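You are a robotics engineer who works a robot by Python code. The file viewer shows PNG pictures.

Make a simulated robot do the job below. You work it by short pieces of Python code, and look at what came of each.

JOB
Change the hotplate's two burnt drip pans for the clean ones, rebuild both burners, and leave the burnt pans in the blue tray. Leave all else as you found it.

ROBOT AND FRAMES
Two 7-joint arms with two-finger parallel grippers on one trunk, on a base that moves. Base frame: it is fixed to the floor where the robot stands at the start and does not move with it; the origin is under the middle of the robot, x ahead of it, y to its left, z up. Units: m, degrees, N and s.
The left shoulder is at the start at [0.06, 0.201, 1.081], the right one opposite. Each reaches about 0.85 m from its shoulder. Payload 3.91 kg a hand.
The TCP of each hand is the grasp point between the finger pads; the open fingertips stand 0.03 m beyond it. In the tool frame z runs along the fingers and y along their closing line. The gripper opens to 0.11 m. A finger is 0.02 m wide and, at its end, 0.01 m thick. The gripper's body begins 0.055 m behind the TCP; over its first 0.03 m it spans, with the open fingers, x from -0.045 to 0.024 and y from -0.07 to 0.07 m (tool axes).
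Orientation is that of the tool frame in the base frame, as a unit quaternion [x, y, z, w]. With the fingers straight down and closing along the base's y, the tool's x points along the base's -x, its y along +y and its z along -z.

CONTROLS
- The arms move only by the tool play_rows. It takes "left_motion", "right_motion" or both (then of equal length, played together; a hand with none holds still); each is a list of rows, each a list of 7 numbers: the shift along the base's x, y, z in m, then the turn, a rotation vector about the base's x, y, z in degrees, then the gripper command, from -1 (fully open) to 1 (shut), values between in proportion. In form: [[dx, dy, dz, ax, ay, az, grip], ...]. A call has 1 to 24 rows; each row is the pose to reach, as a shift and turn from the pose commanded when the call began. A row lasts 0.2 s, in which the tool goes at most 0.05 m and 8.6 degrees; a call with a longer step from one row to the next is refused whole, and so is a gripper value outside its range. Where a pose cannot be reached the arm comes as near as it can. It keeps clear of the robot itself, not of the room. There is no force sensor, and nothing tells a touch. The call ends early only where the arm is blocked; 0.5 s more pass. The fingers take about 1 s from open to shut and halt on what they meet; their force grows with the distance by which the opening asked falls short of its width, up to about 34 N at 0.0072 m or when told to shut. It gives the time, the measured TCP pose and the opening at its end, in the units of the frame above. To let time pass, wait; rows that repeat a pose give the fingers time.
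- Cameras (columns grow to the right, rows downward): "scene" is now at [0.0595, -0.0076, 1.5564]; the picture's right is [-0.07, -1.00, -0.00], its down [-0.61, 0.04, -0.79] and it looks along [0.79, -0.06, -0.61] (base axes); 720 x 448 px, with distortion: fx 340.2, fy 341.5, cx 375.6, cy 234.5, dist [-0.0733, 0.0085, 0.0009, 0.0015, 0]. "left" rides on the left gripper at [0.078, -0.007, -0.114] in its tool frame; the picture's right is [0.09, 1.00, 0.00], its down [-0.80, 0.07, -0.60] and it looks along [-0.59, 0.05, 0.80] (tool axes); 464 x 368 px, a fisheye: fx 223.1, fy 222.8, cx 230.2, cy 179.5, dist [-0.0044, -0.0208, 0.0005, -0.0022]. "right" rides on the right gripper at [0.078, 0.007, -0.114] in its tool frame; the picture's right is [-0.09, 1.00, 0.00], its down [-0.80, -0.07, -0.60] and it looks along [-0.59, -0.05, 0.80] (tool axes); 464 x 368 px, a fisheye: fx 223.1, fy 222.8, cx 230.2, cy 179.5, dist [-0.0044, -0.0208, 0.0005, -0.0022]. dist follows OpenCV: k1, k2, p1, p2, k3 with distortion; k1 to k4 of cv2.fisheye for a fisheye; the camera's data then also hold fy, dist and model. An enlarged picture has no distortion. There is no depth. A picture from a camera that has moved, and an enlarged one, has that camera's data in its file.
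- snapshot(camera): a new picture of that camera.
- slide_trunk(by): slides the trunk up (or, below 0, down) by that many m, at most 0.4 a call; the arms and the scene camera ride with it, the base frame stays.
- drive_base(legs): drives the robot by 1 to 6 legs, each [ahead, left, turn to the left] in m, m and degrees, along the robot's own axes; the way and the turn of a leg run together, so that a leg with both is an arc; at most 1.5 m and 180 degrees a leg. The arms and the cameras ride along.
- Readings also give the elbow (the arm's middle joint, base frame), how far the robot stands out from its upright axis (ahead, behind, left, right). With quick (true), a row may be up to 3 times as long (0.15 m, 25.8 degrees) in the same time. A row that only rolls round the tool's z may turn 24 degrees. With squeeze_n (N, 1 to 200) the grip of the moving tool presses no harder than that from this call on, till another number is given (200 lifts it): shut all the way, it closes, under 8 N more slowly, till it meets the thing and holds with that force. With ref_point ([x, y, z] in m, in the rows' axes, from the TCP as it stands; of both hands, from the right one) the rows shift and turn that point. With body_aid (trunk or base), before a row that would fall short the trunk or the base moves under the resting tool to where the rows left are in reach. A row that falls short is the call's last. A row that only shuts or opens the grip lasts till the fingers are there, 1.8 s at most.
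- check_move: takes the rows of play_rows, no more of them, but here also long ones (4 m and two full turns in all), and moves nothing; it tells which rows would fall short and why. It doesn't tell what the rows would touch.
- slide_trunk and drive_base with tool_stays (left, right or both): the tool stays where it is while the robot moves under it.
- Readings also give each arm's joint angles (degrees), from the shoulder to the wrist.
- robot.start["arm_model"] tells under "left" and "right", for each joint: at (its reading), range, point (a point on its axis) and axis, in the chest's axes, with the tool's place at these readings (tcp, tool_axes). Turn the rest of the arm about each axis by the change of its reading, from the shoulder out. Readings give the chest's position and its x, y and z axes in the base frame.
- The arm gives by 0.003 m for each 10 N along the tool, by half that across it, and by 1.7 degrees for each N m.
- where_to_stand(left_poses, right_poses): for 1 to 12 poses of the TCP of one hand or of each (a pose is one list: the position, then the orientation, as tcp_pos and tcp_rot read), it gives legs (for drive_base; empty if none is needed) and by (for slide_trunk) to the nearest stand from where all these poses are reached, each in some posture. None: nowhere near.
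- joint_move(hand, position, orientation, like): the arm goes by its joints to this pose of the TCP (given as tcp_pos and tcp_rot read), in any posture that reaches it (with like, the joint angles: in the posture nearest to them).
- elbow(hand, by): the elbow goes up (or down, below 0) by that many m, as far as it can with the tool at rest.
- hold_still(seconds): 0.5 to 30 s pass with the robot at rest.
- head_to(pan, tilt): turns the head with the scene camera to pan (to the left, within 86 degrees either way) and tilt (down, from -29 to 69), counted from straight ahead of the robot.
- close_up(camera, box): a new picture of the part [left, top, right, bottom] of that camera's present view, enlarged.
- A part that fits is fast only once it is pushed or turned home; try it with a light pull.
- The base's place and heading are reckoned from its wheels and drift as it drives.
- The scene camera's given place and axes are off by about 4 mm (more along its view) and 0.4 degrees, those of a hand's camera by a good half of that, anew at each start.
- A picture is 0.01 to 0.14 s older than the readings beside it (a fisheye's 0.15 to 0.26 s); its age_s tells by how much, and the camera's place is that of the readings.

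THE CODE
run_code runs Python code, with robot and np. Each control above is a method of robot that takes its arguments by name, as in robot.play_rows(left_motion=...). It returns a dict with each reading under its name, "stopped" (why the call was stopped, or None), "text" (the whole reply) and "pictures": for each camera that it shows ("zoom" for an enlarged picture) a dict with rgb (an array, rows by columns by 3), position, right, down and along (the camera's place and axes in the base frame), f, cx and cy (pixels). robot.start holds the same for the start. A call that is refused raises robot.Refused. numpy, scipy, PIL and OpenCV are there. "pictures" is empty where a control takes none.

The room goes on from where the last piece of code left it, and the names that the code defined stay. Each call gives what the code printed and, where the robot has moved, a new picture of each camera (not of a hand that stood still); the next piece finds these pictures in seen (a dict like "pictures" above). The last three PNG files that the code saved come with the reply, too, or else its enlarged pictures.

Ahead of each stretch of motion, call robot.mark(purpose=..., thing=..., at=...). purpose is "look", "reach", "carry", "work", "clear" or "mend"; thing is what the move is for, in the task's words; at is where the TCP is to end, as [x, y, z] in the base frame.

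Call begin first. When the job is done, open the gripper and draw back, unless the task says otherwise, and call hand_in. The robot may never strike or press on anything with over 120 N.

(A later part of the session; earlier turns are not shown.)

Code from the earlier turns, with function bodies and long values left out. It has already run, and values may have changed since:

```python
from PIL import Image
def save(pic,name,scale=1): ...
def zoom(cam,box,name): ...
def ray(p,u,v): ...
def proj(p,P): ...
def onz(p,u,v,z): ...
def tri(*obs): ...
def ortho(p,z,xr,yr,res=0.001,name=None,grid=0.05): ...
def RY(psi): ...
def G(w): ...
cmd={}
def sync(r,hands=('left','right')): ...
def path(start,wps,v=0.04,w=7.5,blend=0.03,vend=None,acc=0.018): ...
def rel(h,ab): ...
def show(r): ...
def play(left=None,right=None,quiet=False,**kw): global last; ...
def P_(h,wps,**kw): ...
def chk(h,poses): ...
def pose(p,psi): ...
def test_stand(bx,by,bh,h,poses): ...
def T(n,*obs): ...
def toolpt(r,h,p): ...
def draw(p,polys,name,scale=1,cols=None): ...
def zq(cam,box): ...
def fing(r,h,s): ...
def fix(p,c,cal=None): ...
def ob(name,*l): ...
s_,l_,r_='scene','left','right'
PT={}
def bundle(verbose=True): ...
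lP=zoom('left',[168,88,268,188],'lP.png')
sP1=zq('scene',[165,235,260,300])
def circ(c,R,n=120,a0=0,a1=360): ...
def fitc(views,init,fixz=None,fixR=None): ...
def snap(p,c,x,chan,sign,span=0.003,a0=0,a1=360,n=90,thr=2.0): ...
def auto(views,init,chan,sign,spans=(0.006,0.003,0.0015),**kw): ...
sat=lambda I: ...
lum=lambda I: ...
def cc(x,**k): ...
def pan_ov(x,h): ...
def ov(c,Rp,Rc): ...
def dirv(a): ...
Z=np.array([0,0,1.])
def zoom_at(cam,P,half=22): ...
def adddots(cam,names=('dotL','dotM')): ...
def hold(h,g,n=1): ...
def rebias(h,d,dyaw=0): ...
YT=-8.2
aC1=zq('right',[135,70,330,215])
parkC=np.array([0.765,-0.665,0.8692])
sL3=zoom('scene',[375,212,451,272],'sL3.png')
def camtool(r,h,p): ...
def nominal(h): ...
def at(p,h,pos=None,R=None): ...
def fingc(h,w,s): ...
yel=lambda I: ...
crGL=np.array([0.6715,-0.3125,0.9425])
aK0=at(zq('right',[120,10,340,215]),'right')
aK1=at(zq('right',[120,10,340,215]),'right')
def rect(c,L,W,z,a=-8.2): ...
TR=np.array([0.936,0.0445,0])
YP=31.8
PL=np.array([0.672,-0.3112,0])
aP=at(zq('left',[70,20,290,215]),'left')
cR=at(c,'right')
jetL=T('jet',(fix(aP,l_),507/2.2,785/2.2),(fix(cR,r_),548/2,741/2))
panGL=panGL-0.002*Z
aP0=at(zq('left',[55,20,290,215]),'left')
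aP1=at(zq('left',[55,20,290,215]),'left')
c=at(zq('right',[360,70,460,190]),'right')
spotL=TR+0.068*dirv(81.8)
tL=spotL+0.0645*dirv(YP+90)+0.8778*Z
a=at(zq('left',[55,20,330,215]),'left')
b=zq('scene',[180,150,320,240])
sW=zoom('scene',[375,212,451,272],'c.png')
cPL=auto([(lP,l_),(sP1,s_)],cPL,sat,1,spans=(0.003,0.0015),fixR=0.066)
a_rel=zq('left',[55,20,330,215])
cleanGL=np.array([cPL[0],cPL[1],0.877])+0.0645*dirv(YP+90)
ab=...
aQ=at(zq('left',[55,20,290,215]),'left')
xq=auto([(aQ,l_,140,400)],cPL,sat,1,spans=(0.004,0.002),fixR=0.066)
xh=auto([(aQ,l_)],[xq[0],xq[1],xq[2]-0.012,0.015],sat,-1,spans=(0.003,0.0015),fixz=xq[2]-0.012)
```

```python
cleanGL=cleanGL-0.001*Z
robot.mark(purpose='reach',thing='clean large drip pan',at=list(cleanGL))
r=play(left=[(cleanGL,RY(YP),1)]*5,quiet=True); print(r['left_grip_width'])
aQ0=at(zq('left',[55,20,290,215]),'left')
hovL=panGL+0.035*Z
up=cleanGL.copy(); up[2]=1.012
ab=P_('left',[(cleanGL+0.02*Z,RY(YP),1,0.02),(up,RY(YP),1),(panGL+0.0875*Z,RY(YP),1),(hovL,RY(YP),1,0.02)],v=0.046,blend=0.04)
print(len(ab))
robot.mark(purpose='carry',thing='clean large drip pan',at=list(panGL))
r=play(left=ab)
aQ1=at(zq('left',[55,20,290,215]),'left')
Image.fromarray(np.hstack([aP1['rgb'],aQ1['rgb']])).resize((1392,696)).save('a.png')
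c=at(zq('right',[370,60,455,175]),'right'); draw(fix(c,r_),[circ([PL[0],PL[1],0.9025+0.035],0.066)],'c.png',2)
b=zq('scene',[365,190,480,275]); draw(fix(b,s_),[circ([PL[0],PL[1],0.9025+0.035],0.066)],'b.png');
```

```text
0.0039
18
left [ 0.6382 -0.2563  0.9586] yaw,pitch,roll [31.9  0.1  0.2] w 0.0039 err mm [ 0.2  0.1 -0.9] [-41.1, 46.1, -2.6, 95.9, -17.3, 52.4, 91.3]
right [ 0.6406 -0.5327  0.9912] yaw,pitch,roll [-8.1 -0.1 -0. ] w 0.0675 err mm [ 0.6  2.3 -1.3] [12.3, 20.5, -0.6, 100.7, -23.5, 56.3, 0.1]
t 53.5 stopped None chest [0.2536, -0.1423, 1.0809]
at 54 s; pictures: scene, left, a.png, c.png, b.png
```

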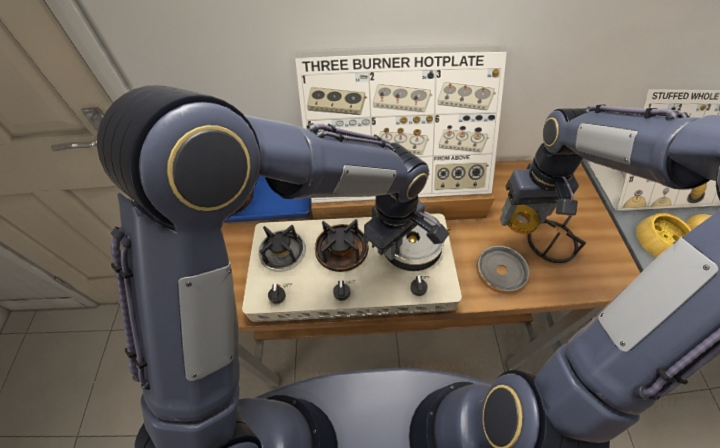

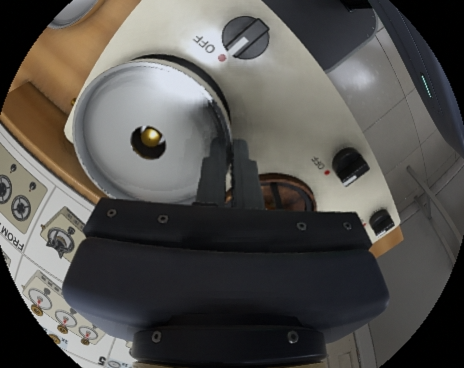

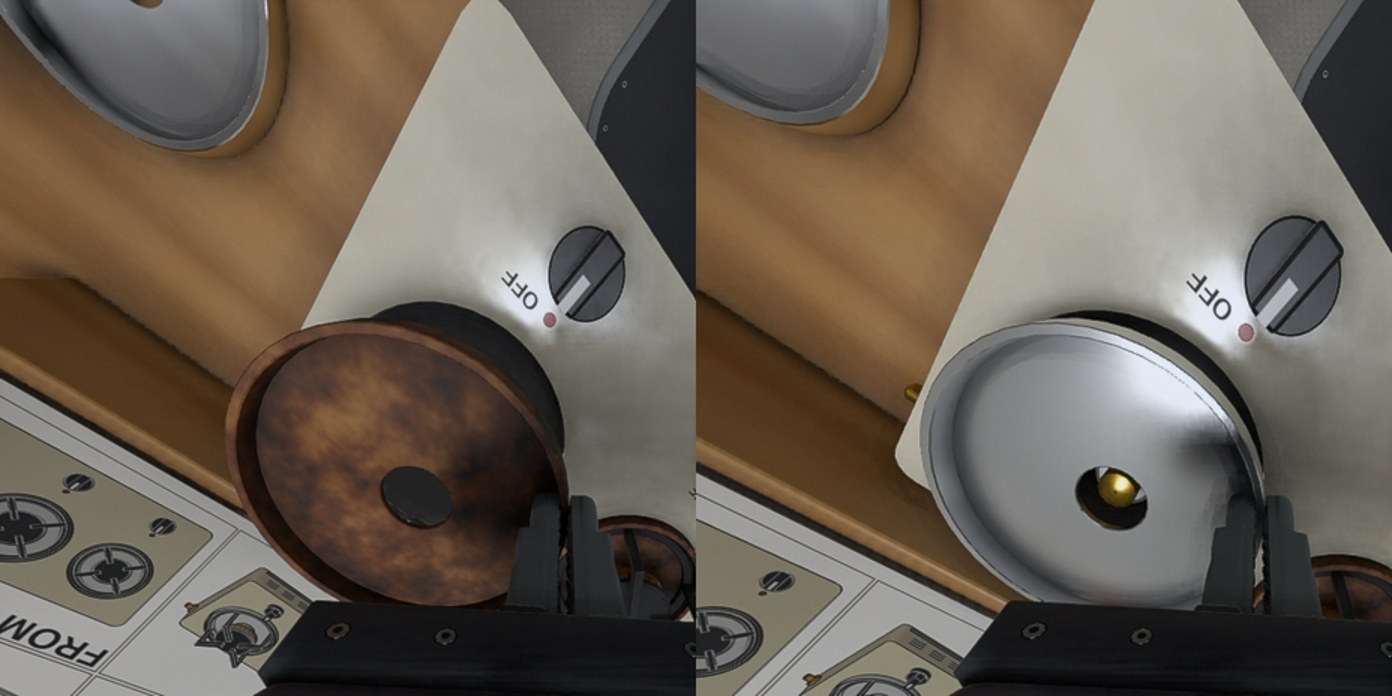

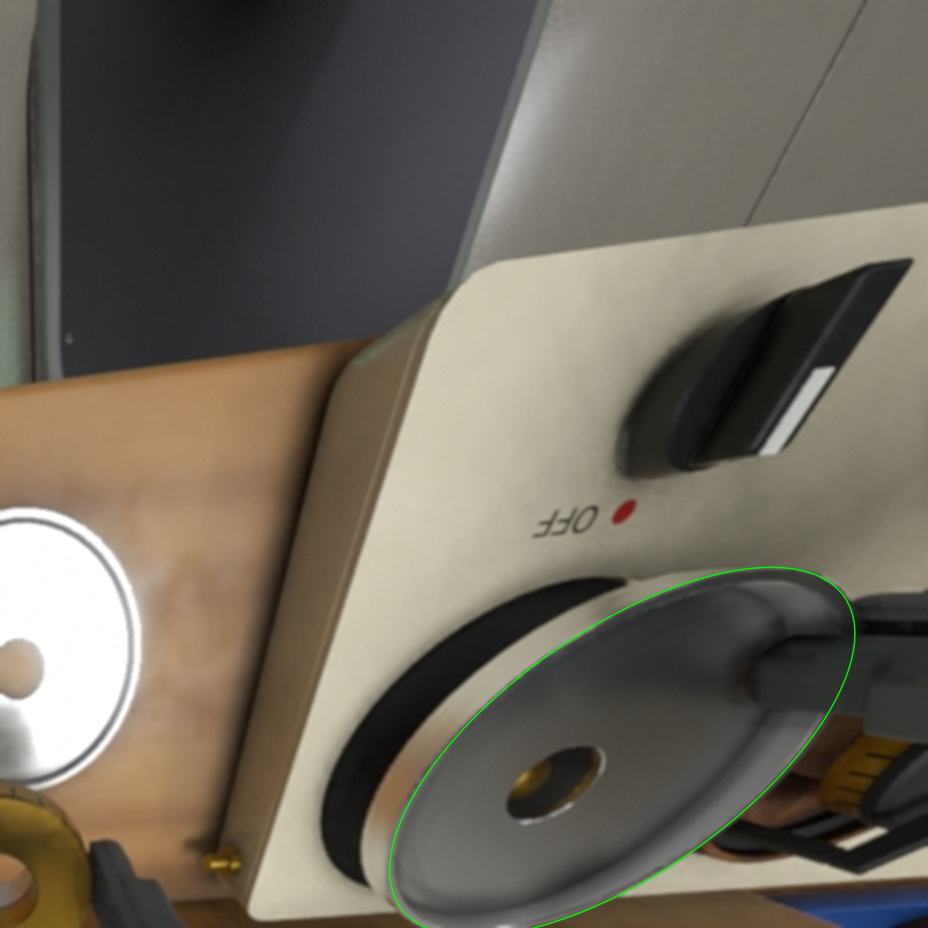

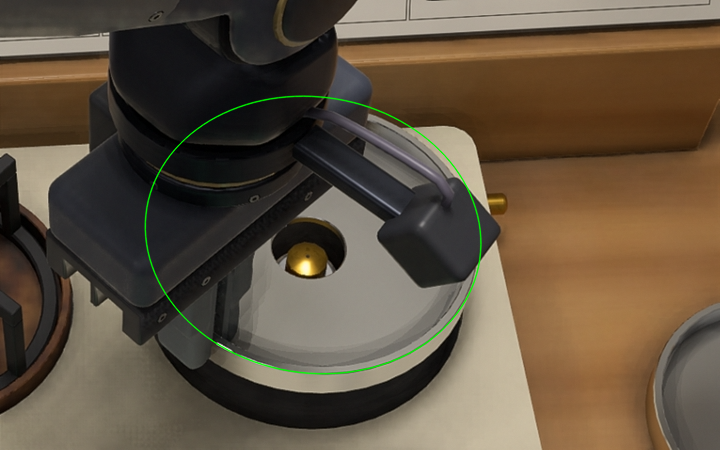

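```python
zh=at(zq('left',[118,112,180,174]),'left')
xh=auto([(zh,l_)],[PL[0],PL[1],0.8905+0.035,0.015],lum,1,spans=(0.002,0.001),fixz=0.8905+0.035)
xh0=auto([(aP1,l_)],[PL[0],PL[1],0.8905+0.08,0.015],sat,1,spans=(0.003,0.0015),fixz=0.8905+0.08)
draw(fix(zh,l_),[cc(xh),np.array([[*jetL]]),circ([jetL[0],jetL[1],0.902],0.0135)],'a.png',2)
print('dot now',onz(fix(aQ1,l_),(1245.5-696)/1.5,332/1.5,0.894),'dot at pickup',onz(fix(aP0,l_),547/1.5,343/1.5,0.894))
print('jet at pickup',onz(fix(aP0,l_),393/1.5,532/1.5,jetL[2]))
xw=auto([(sW,s_)],[PL[0],PL[1],0.8935,0.067],lum,1,spans=(0.003,0.0015),fixz=0.8935)
```

```text
[ 0.6719 -0.3106  0.9255  0.0152] med mm 0.12 [90]
[ 0.6703 -0.3104  0.9705  0.0138] med mm 0.19 [90]
dot now [ 0.5897 -0.2991  0.894 ] dot at pickup [ 0.5897 -0.2989  0.894 ]
jet at pickup [ 0.6724 -0.3107  0.9165]
[ 0.6719 -0.3112  0.8935  0.0664] med mm 0.05 [87]
at 54 s; pictures: a.png
```

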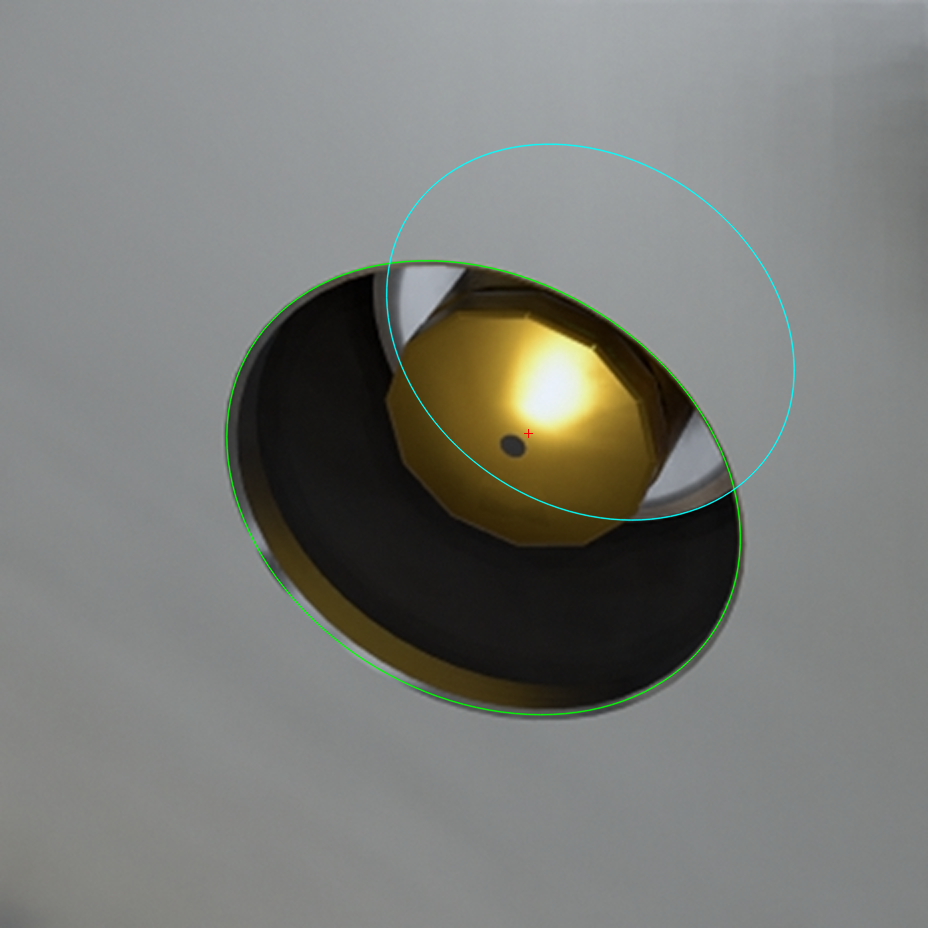

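```python
print(onz(fix(zh,l_),513/2,446/2,jetL[2]))
seatL=panGL+np.array([0.0006,-0.0004,0])
robot.mark(purpose='carry',thing='clean large drip pan',at=list(seatL))
r=play(left=P_('left',[(seatL+0.018*Z,RY(YP),1,0.01),(seatL,RY(YP),1,0.005)]))
aQ2=at(zq('left',[55,20,290,215]),'left')
Image.fromarray(np.hstack([aP0['rgb'],aQ2['rgb']])).resize((1392,696)).save('a.png')
c=at(zq('right',[370,60,455,175]),'right'); draw(fix(c,r_),[circ([PL[0],PL[1],0.9025],0.066)],'c.png',2)
b=zq('scene',[375,212,451,272]); draw(fix(b,s_),[circ([PL[0],PL[1],0.9025],0.066)],'b.png',1.5);
```

```text
[ 0.6732 -0.3111  0.9165]
left [ 0.6386 -0.2573  0.9244] yaw,pitch,roll [31.9  0.1  0.1] w 0.0036 err mm [-0.  -0.5 -0.1] [-40.6, 49.9, -3.4, 97.2, -18.0, 47.0, 91.8]
right [ 0.6406 -0.5326  0.9913] yaw,pitch,roll [-8.1 -0.1 -0. ] w 0.0675 err mm [ 0.6  2.4 -1.2] [12.3, 20.5, -0.6, 100.7, -23.5, 56.3, 0.1]
t 55.0 stopped None chest [0.2536, -0.1423, 1.081]
at 55 s; pictures: scene, left, a.png, c.png, b.png
```

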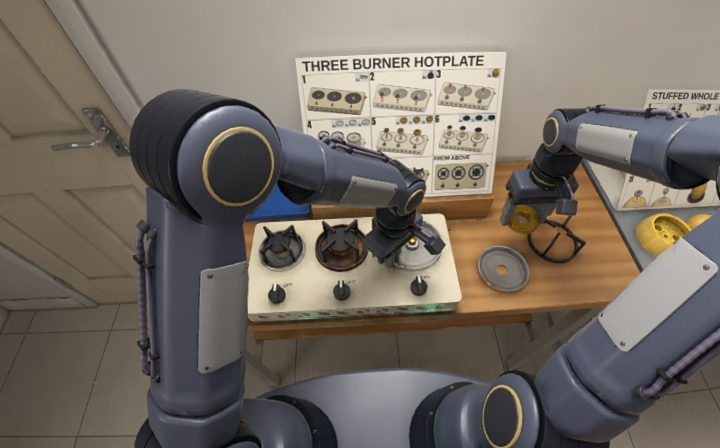

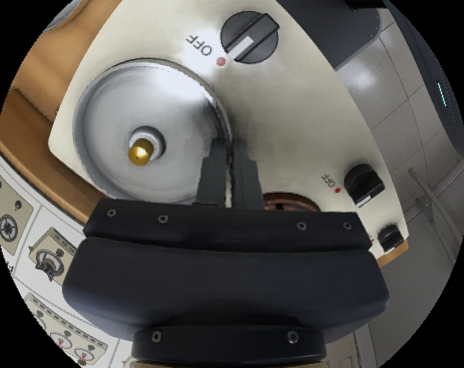

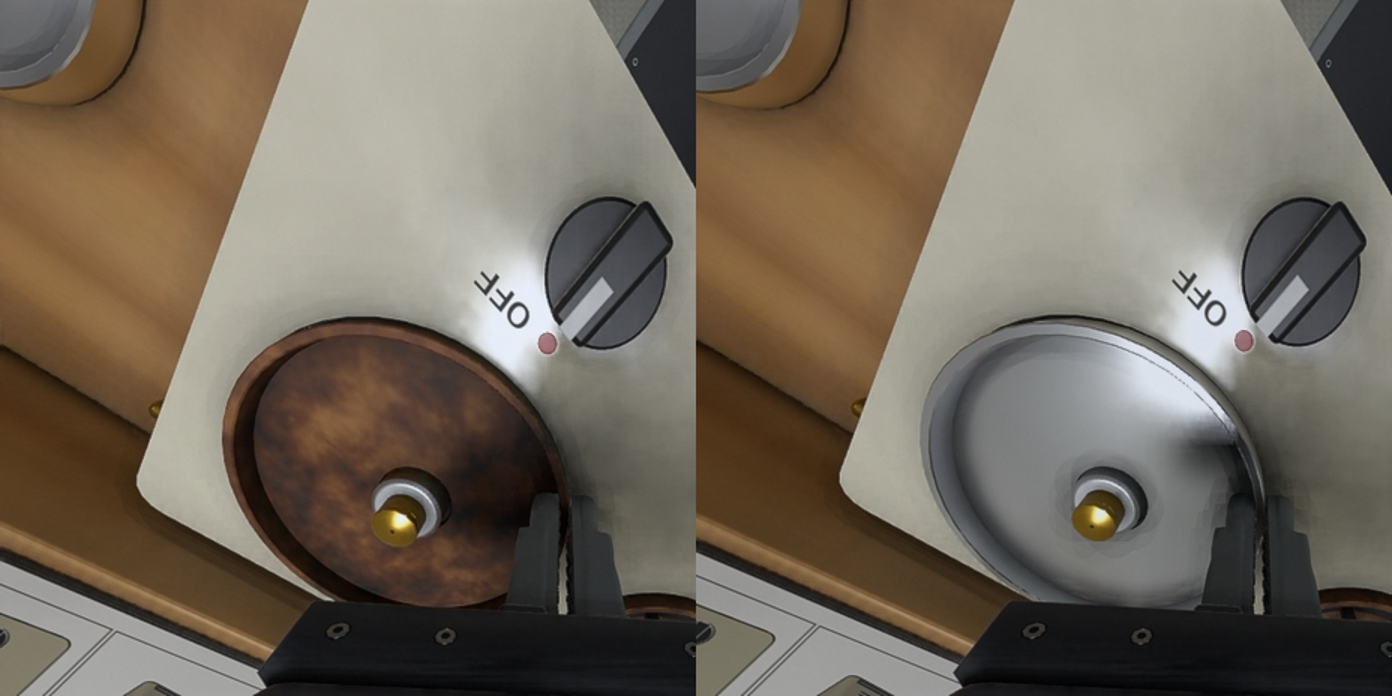

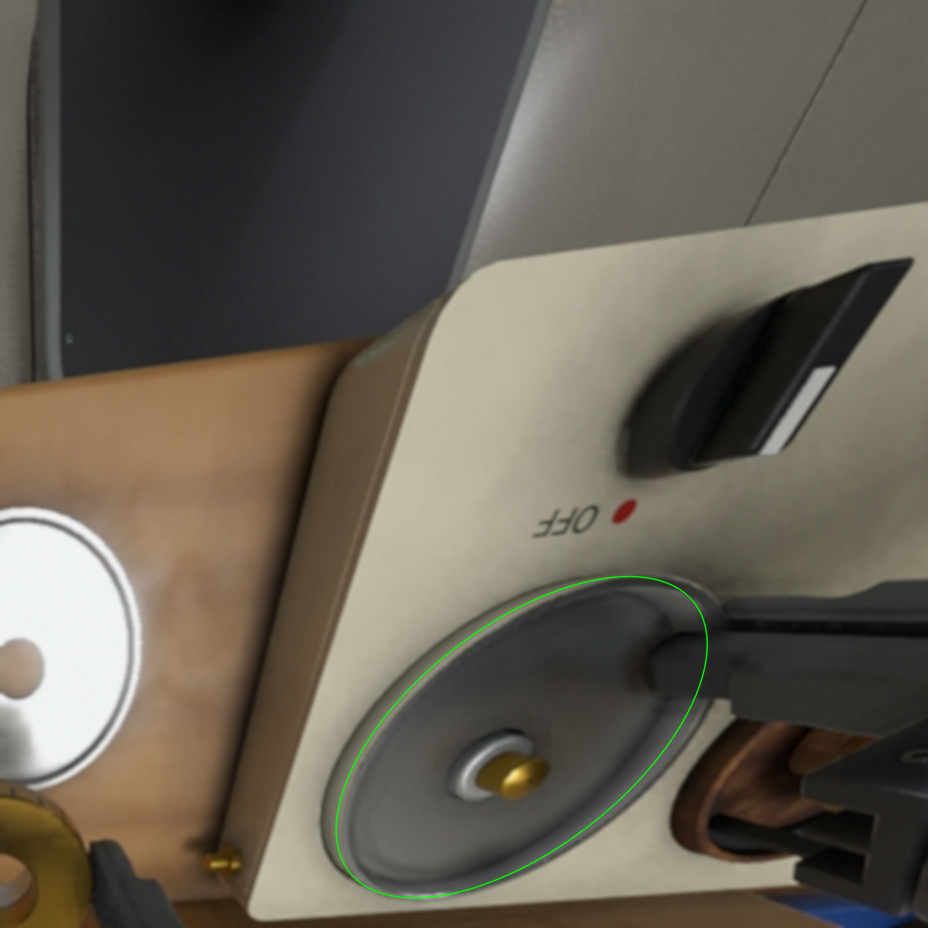

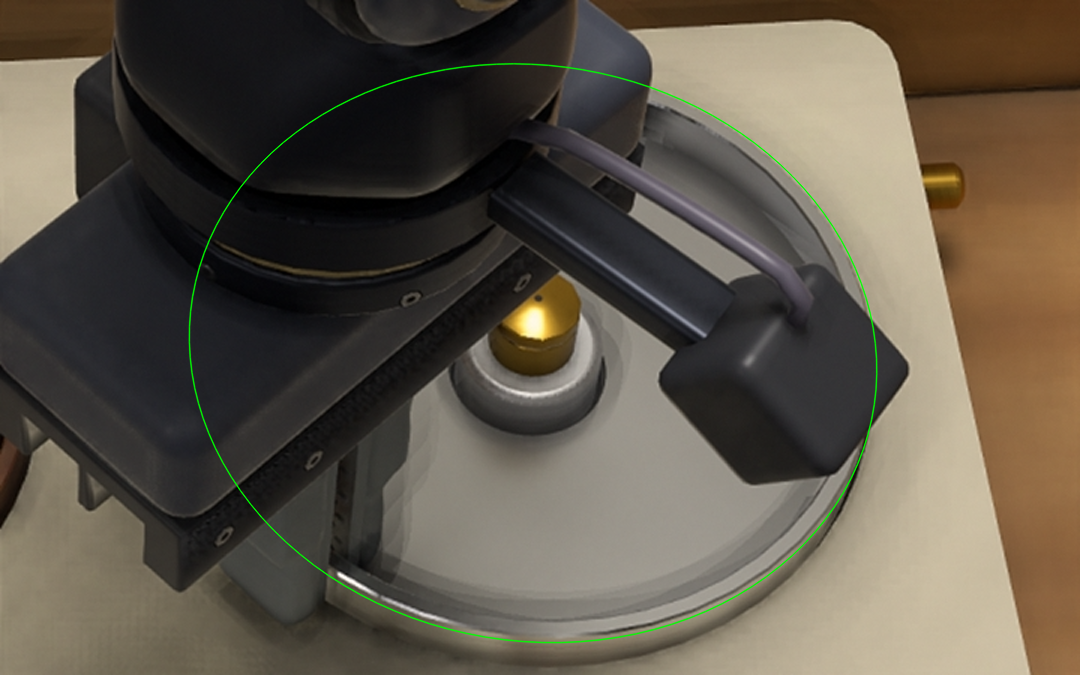

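```python
PM=np.array([0.695,-0.159,0]); YGM=36.9
gripGM=PM+0.044*dirv(YGM-180)+0.959*Z
robot.mark(purpose='clear',thing='clean large drip pan',at=list(seatL+0.06*Z))
r=play(left=hold('left',G(0.022)),quiet=True)
aQ3=at(zq('left',[55,20,290,215]),'left')
ab=P_('left',[(seatL+0.075*Z,RY(YP),G(0.022)),(gripGM+0.04*Z,RY(YGM),G(0.03)),(gripGM,RY(YGM),G(0.03),0.02)],v=0.035,blend=0.025)
print(len(ab))
robot.mark(purpose='reach',thing='grate of the medium burner',at=list(gripGM))
r=play(left=ab)
aG=at(zq('left',[140,60,320,215]),'left')
draw(fix(aG,l_),[fingc('left',0.03,1),fingc('left',0.03,-1),np.array([PM+0.945*Z+k*dirv(YGM-180) for k in (0.015,0.0512)]),circ([PM[0],PM[1],0.9025],0.058)],'a.png',2)
Image.fromarray(np.hstack([aQ2['rgb'],aQ3['rgb']])).resize((1392,696)).save('c.png')
b=zq('scene',[375,212,451,272]); draw(fix(b,s_),[circ([PL[0],PL[1],0.9025],0.066)],'b.png',1.5);
```

```text
8
left [ 0.6598 -0.1852  0.9586] yaw,pitch,roll [36.9  0.   0.1] w 0.0297 err mm [-0.   0.2 -0.4] [-34.5, 39.5, -5.2, 103.1, -18.5, 49.4, 88.4]
right [ 0.6406 -0.5325  0.9912] yaw,pitch,roll [-8.1 -0.1 -0. ] w 0.0675 err mm [ 0.6  2.5 -1.3] [12.3, 20.5, -0.6, 100.7, -23.5, 56.3, 0.1]
t 57.7 stopped None chest [0.2536, -0.1421, 1.0808]
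at 58 s; pictures: scene, left, a.png, c.png, b.png
```

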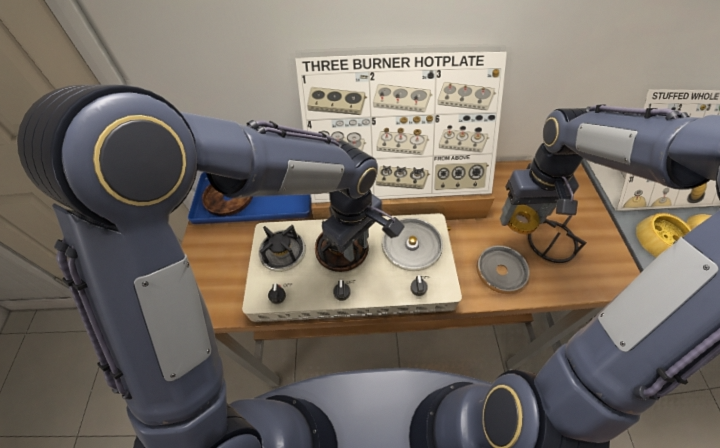

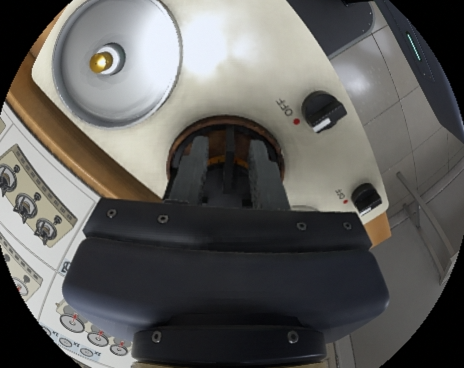

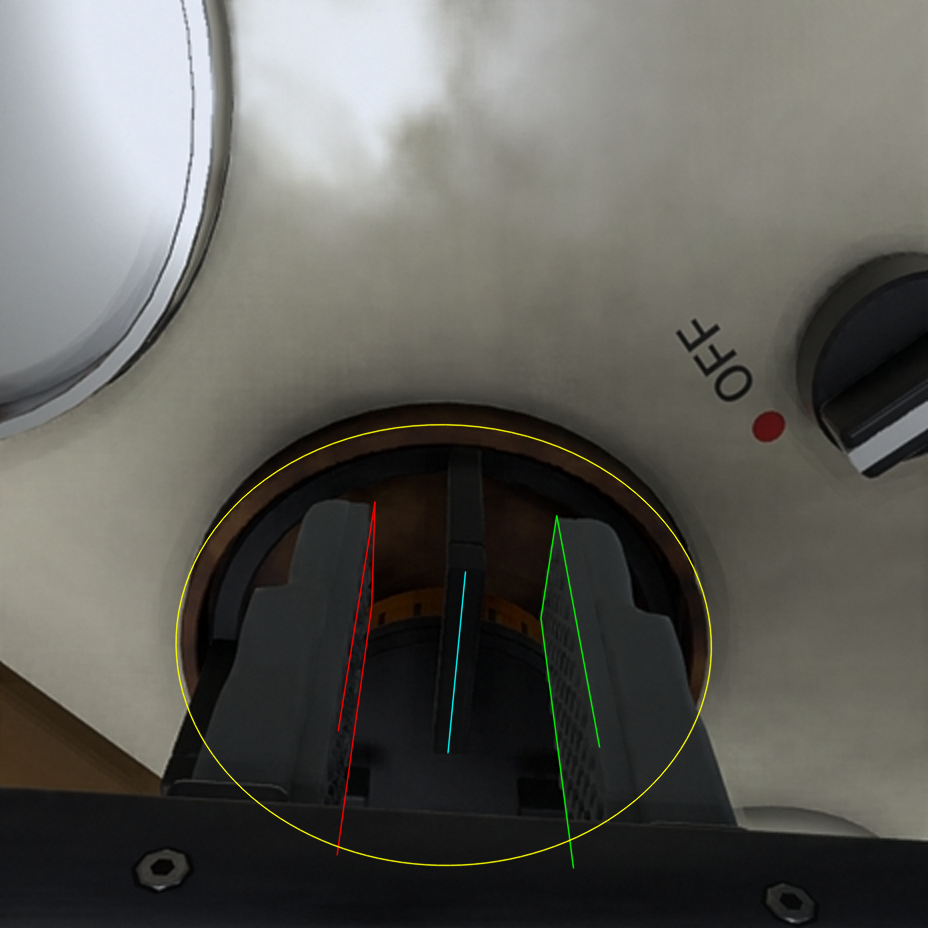

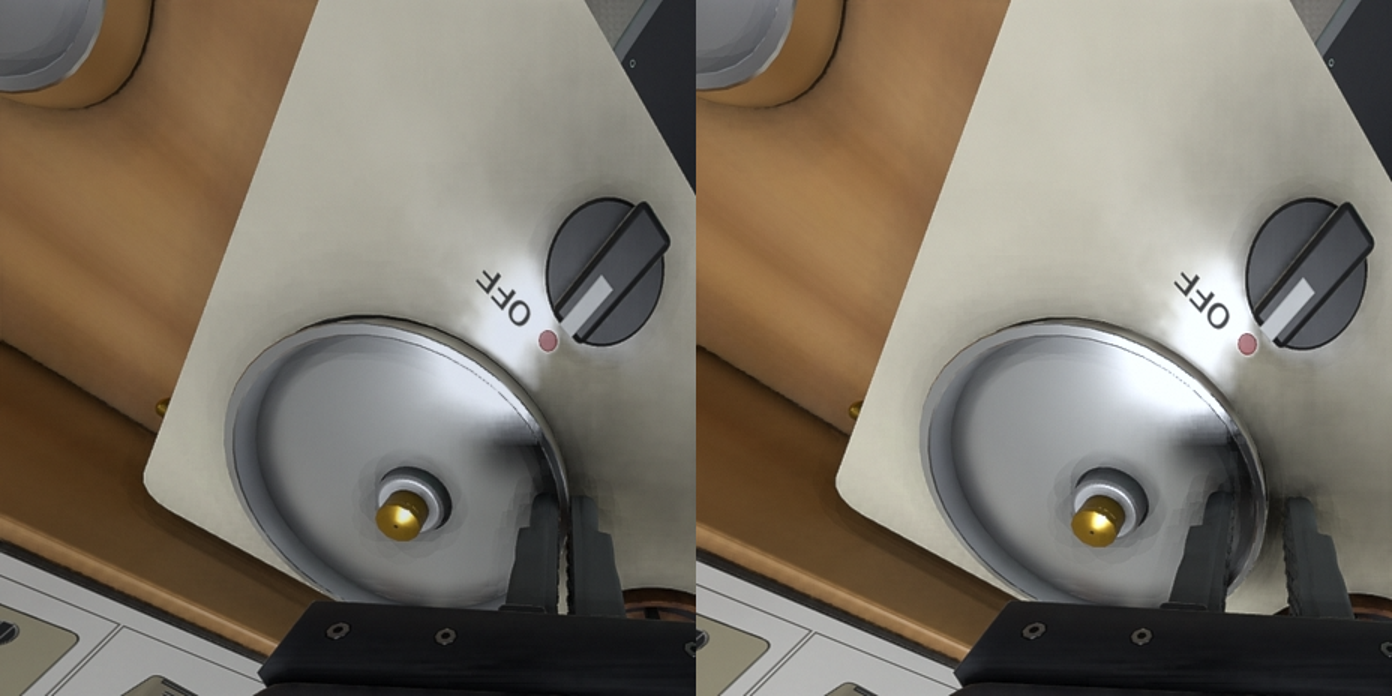

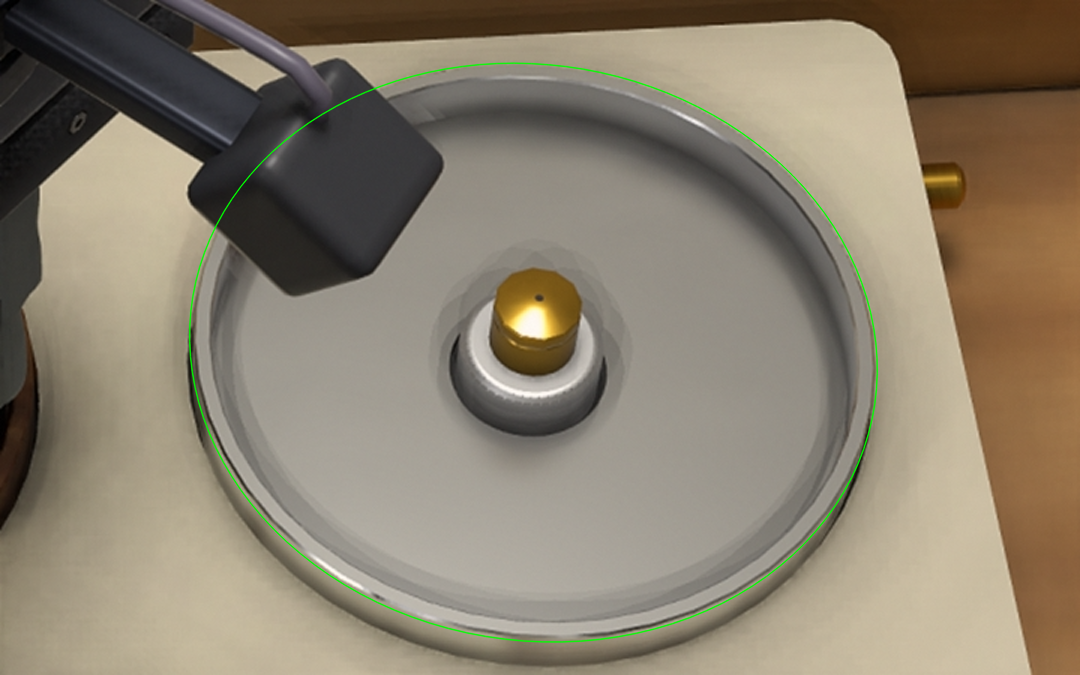

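```python
def TF(u,v,z=0): return np.array([0.738,0.144,z])+u*dirv(-8.2)+v*dirv(81.8)
robot.mark(purpose='reach',thing='grate of the medium burner',at=list(gripGM))
r=play(left=hold('left',1),quiet=True); print(r['left_grip_width'])
aG0=at(zq('left',[140,60,320,215]),'left')
parkGM=TF(0.065,0.01,0.9072)+0.044*dirv(YGM-180)
upz=1.034
abL=P_('left',[(gripGM+0.045*Z,RY(YGM),1,0.02),(np.r_[gripGM[:2],upz],RY(YGM),1,0.03),(np.r_[parkGM[:2],upz],RY(YGM),1),(parkGM+0.012*Z,RY(YGM),1,0.03),(parkGM,RY(YGM),1,0.007)],v=0.046,blend=0.03)
hovK=crGL+0.018*Z
abR=P_('right',[(crGL+0.05*Z,RY(YT),1),(hovK,RY(YT),1,0.012)],v=0.04,blend=0.015)
dl=len(abL)-len(abR); abR=hold('right',1,dl)+abR
print(len(abL),dl,'min gap',min(np.linalg.norm(a[0]-b[0]) for a,b in zip(abL,abR)))
r=robot.check_move(left_motion=rel('left',abL),right_motion=rel('right',abR)); print(r['text'])
robot.mark(purpose='carry',thing='grate of the medium burner (left hand), crown of the large burner (right hand)',at=list(parkGM))
r=play(left=abL,right=abR)
aG1=at(zq('left',[140,60,320,215]),'left')
Image.fromarray(np.hstack([aG0['rgb'],aG1['rgb']])).resize((1392,696)).save('c.png')
aK2=at(zq('right',[120,10,340,215]),'right')
Image.fromarray(np.hstack([aK1['rgb'],aK2['rgb']])).resize((1392,696)).save('a.png')
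b=zq('scene',[375,200,451,272]); save(b,'b.png')
```

```text
0.0057
17 7 min gap 0.3501437489956388
every row is in reach
left [0.7671 0.12   0.9062] yaw,pitch,roll [36.9  0.1 -0. ] w 0.0057 err mm [-1.5  1.8 -1. ] [3.9, 35.5, -15.1, 96.2, -15.1, 44.6, 39.2]
right [ 0.6725 -0.3126  0.9603] yaw,pitch,roll [-8.1 -0.1 -0.1] w 0.0675 err mm [ 1.  -0.1 -0.2] [-12.8, 33.4, 5.0, 105.1, -28.7, 51.3, 37.4]
t 63.2 stopped None chest [0.2538, -0.1414, 1.0814]
at 63 s; pictures: scene, right, left, c.png, a.png, b.png
```

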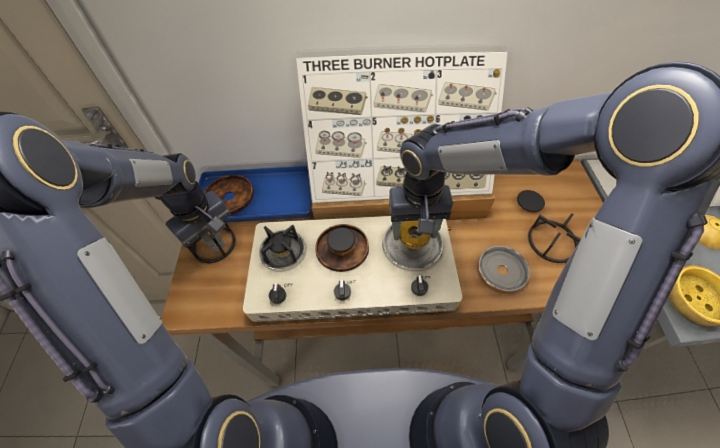

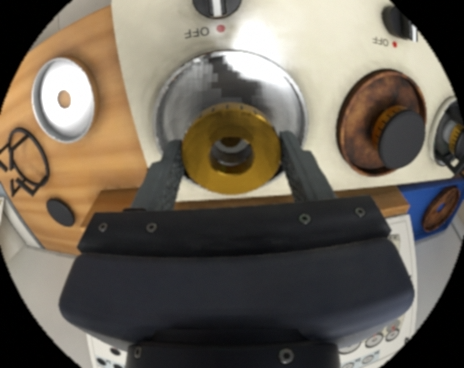

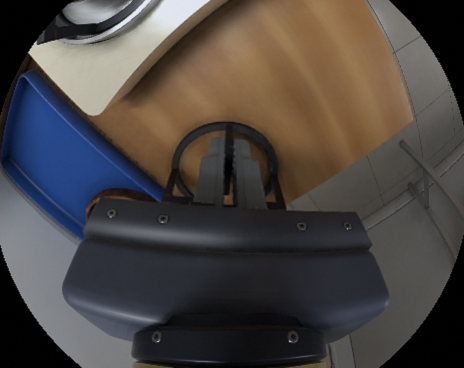

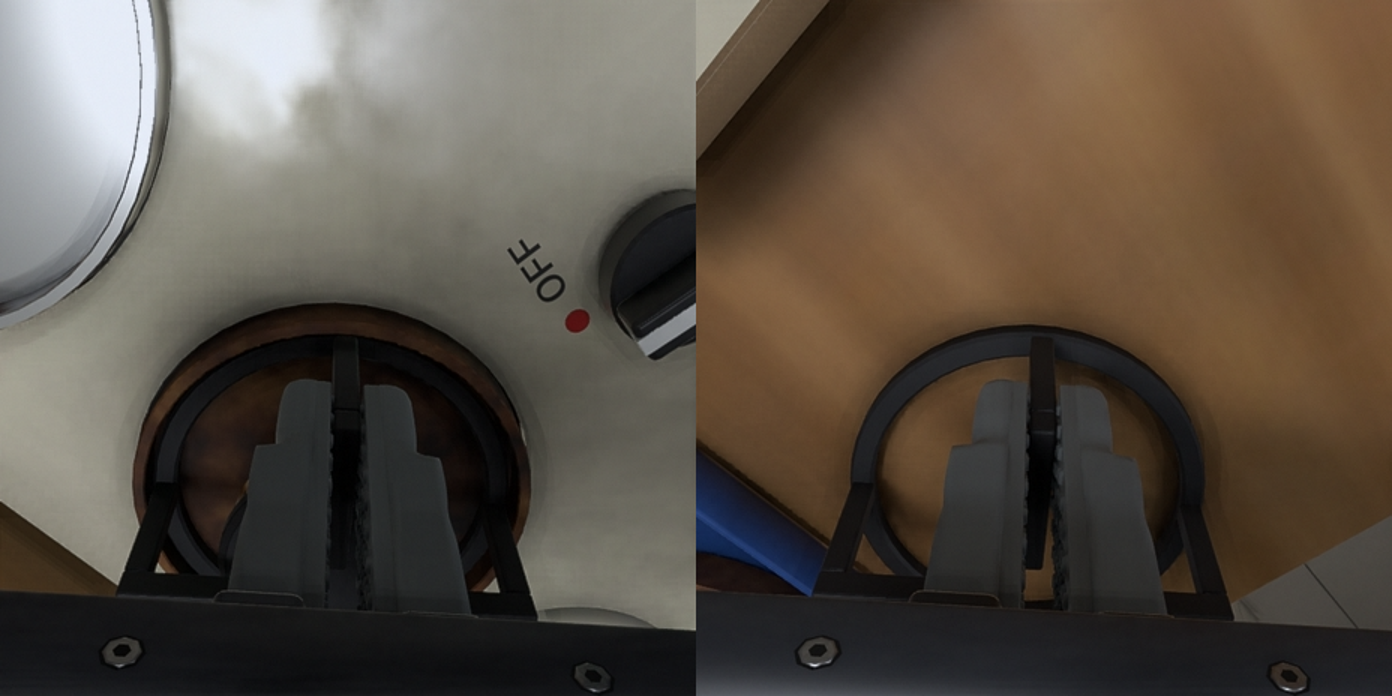

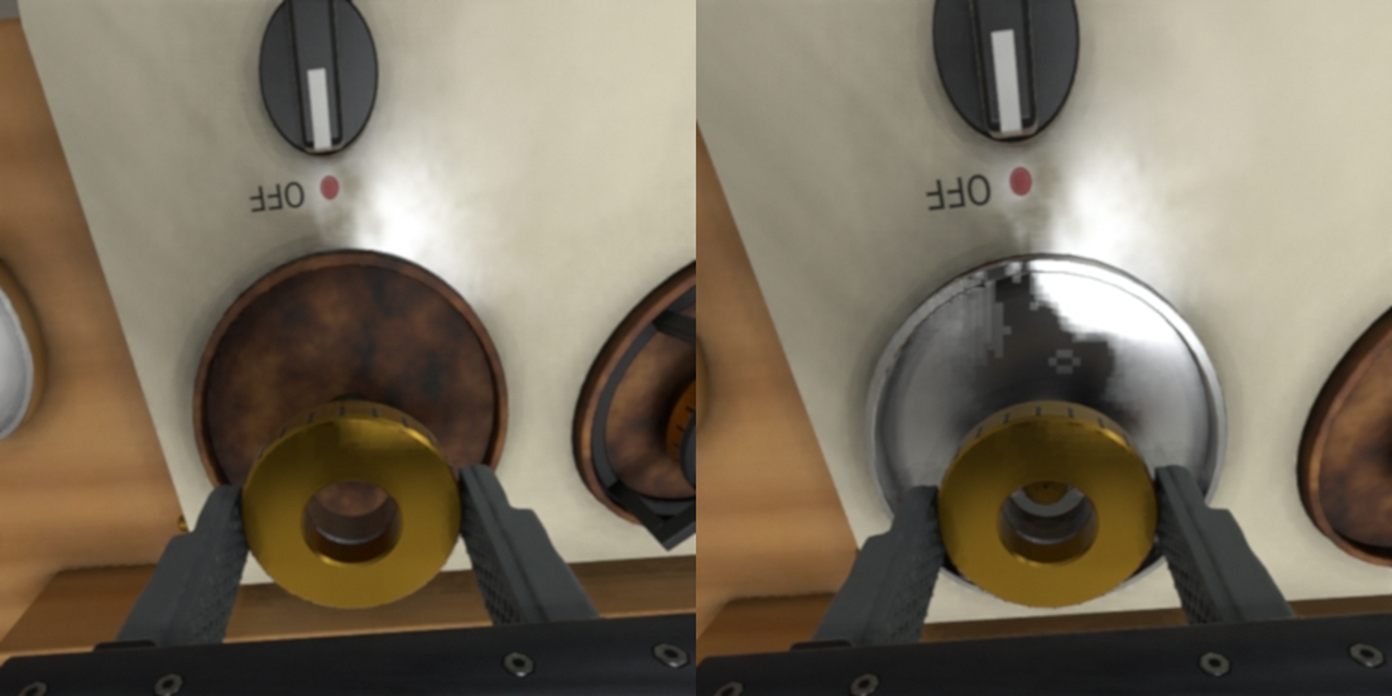

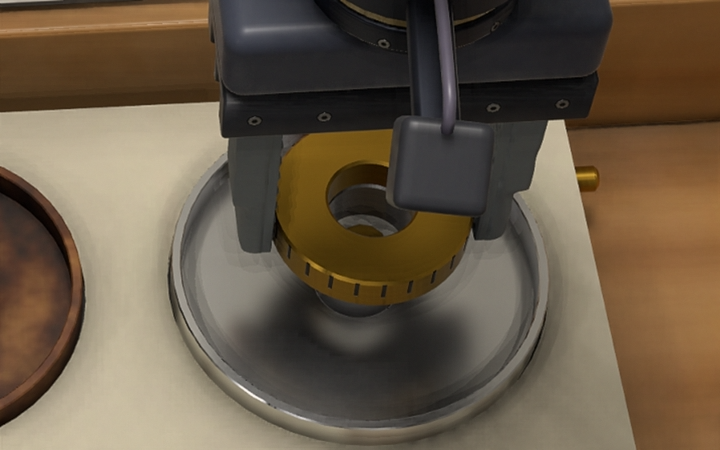

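```python
def reddot(p,guess,r=14):
    I=p['rgb'].astype(float); u,v=int(guess[0]),int(guess[1]); W=I[max(v-r,0):v+r,max(u-r,0):u+r]
    w=W[...,0]-0.5*(W[...,1]+W[...,2]); w=np.clip(w-(0.5*(w.max()+np.median(w))),0,None)>0
    yy,xx=np.nonzero(w); return xx.mean()+max(u-r,0),yy.mean()+max(v-r,0)
def dotpos(p,c,n='dotL',r=16):
    q=fix(p,c); return onz(q,*reddot(p,proj(q,PT[n])[0],r),0.894)
d0,d2=dotpos(aK0,r_),dotpos(aK2,r_); print(d0,d2,(d2-d0)*1000)
off=d2-d0; assert np.linalg.norm(off)<0.002
seatK=crGL+off-0.001*Z
abR=P_('right',[(seatK,RY(YT),1,0.005)])
robot.mark(purpose='carry',thing='crown of the large burner',at=list(seatK))
r=play(right=abR,left=hold('left',G(0.03),len(abR)))
aK3=at(zq('right',[120,10,340,215]),'right')
Image.fromarray(np.hstack([aK0['rgb'],aK3['rgb']])).resize((1392,696)).save('a.png')
b=zq('scene',[375,212,451,272]); Image.fromarray(np.vstack([sL3['rgb'],b['rgb']])).save('b.png')
sM2=zoom('scene',[305,214,381,274],'c.png')
```

```text
[ 0.589  -0.3007  0.894 ] [ 0.5885 -0.3009  0.894 ] [-0.5162 -0.2119  0.    ]
left [0.7687 0.1186 0.9068] yaw,pitch,roll [36.9  0.1 -0. ] w 0.0296 err mm [ 0.1  0.4 -0.4] [3.8, 35.7, -15.1, 96.1, -15.1, 44.8, 39.4]
right [ 0.671  -0.3125  0.9412] yaw,pitch,roll [-8.1 -0.1 -0.1] w 0.0675 err mm [ 0.   0.2 -0.3] [-12.6, 35.5, 4.1, 105.8, -29.7, 48.4, 38.2]
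t 64.9 stopped None chest [0.2537, -0.1414, 1.0815]
at 65 s; pictures: scene, right, left, a.png, b.png, c.png
```

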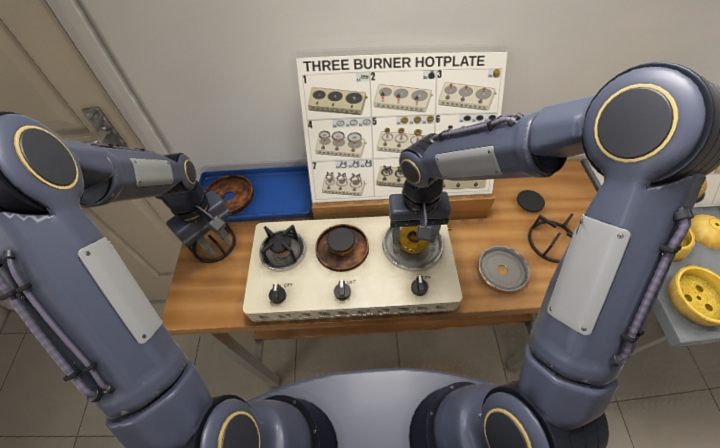

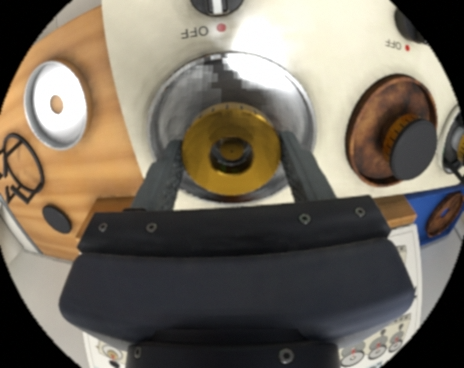

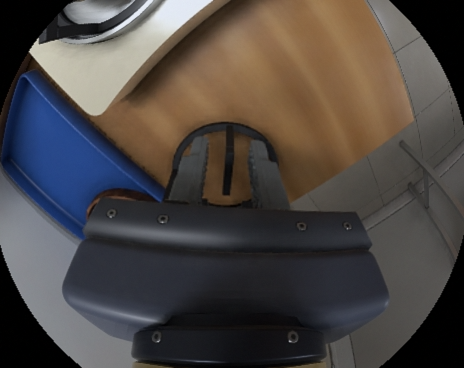

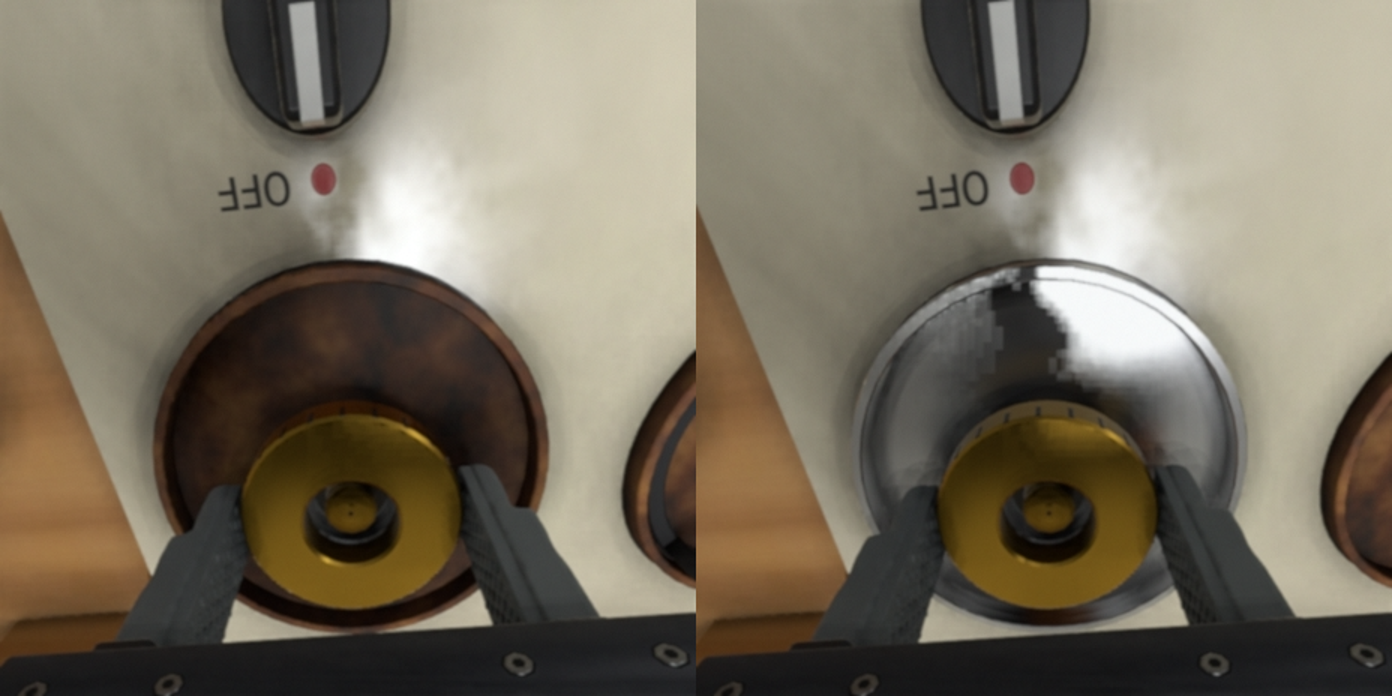

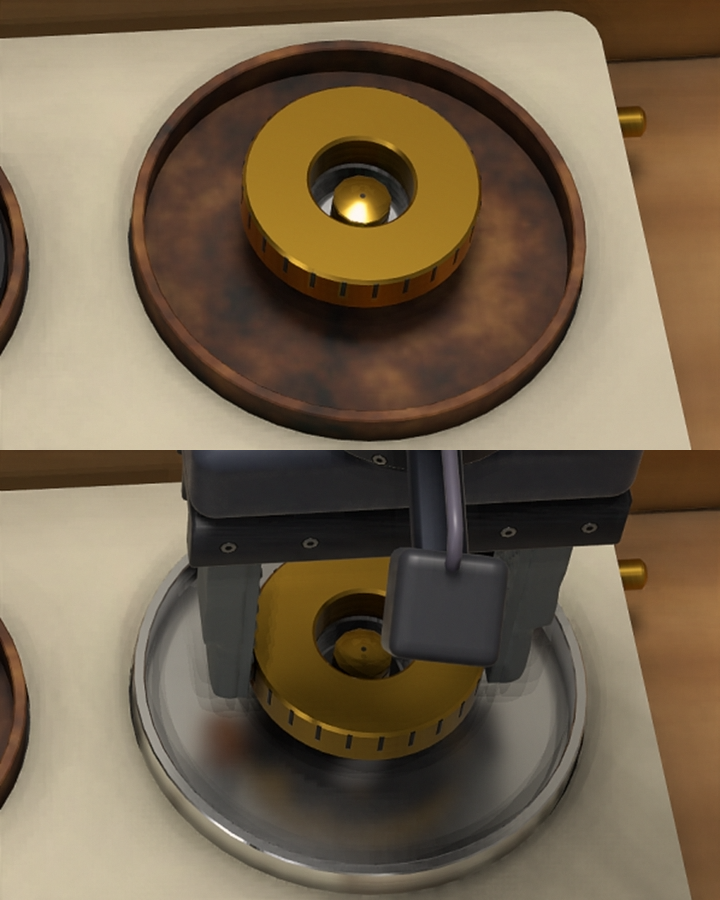

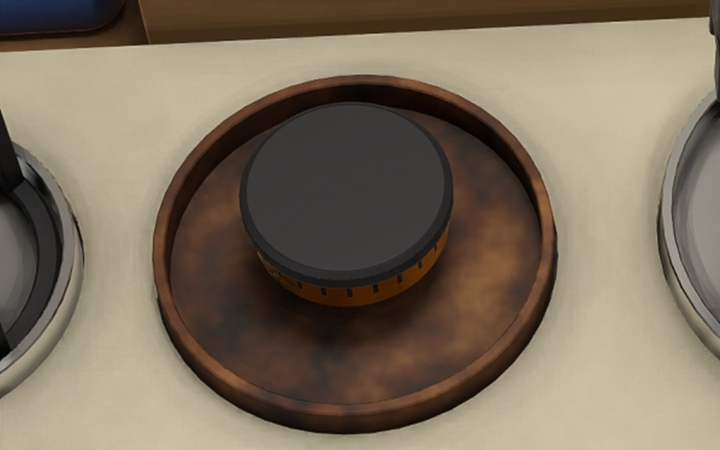

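```python
robot.mark(purpose='clear',thing='crown of the large burner',at=list(seatK+0.05*Z))
r=play(right=hold('right',G(0.09)),quiet=True)
capGM=PM+0.953*Z; pickC=parkC+0.0008*Z
abR=P_('right',[((*seatK[:2],0.995),RY(YT),G(0.09)),((0.675,-0.58,0.995),RY(YT),G(0.09)),(pickC+0.10*Z,RY(YT),G(0.09)),(pickC,RY(YT),G(0.09),0.025)],v=0.046,blend=0.04)
abL=P_('left',[((*parkGM[:2],1.005),RY(YGM),G(0.03)),((*PM[:2],1.005),RY(YP),G(0.078)),(capGM,RY(YP),G(0.078),0.02)],v=0.042,blend=0.03)
abL=hold('left',G(0.03),max(0,len(abR)-len(abL)))+abL
print(len(abL),len(abR),'min gap',min(np.linalg.norm(a[0]-b[0]) for a,b in zip(abL,abR)))
robot.mark(purpose='reach',thing='cap of the large burner (right hand), cap of the medium burner (left hand)',at=list(pickC))
r=play(left=abL,right=abR)
aC2=at(zq('right',[135,70,330,215]),'right')
Image.fromarray(np.hstack([aC1['rgb'],aC2['rgb']])).resize((1392,696)).save('a.png')
aD=at(zq('left',[135,50,330,215]),'left')
draw(fix(aD,l_),[fingc('left',0.078,1),fingc('left',0.078,-1),circ([PM[0],PM[1],0.925],0.030),circ([PM[0],PM[1],0.930],0.028),circ([PM[0],PM[1],0.9025],0.058)],'c.png',2)
b=zq('scene',[375,212,451,272]); Image.fromarray(np.vstack([sL3['rgb'],b['rgb']])).save('b.png')
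```

```text
16 16 min gap 0.44448322320246686
left [ 0.6954 -0.1595  0.9529] yaw,pitch,roll [31.9  0.4  0. ] w 0.0779 err mm [ 0.4 -0.5 -0.1] [-30.0, 40.3, -7.3, 99.8, -17.6, 50.0, 76.4]
right [ 0.7646 -0.6654  0.8708] yaw,pitch,roll [-8.1  0.  -0. ] w 0.0907 err mm [-0.4 -0.4  0.8] [24.7, 55.1, 1.0, 56.1, -21.6, 61.9, -14.9]
t 70.0 stopped None chest [0.2542, -0.1435, 1.0801]
at 70 s; pictures: scene, right, left, a.png, c.png, b.png
```

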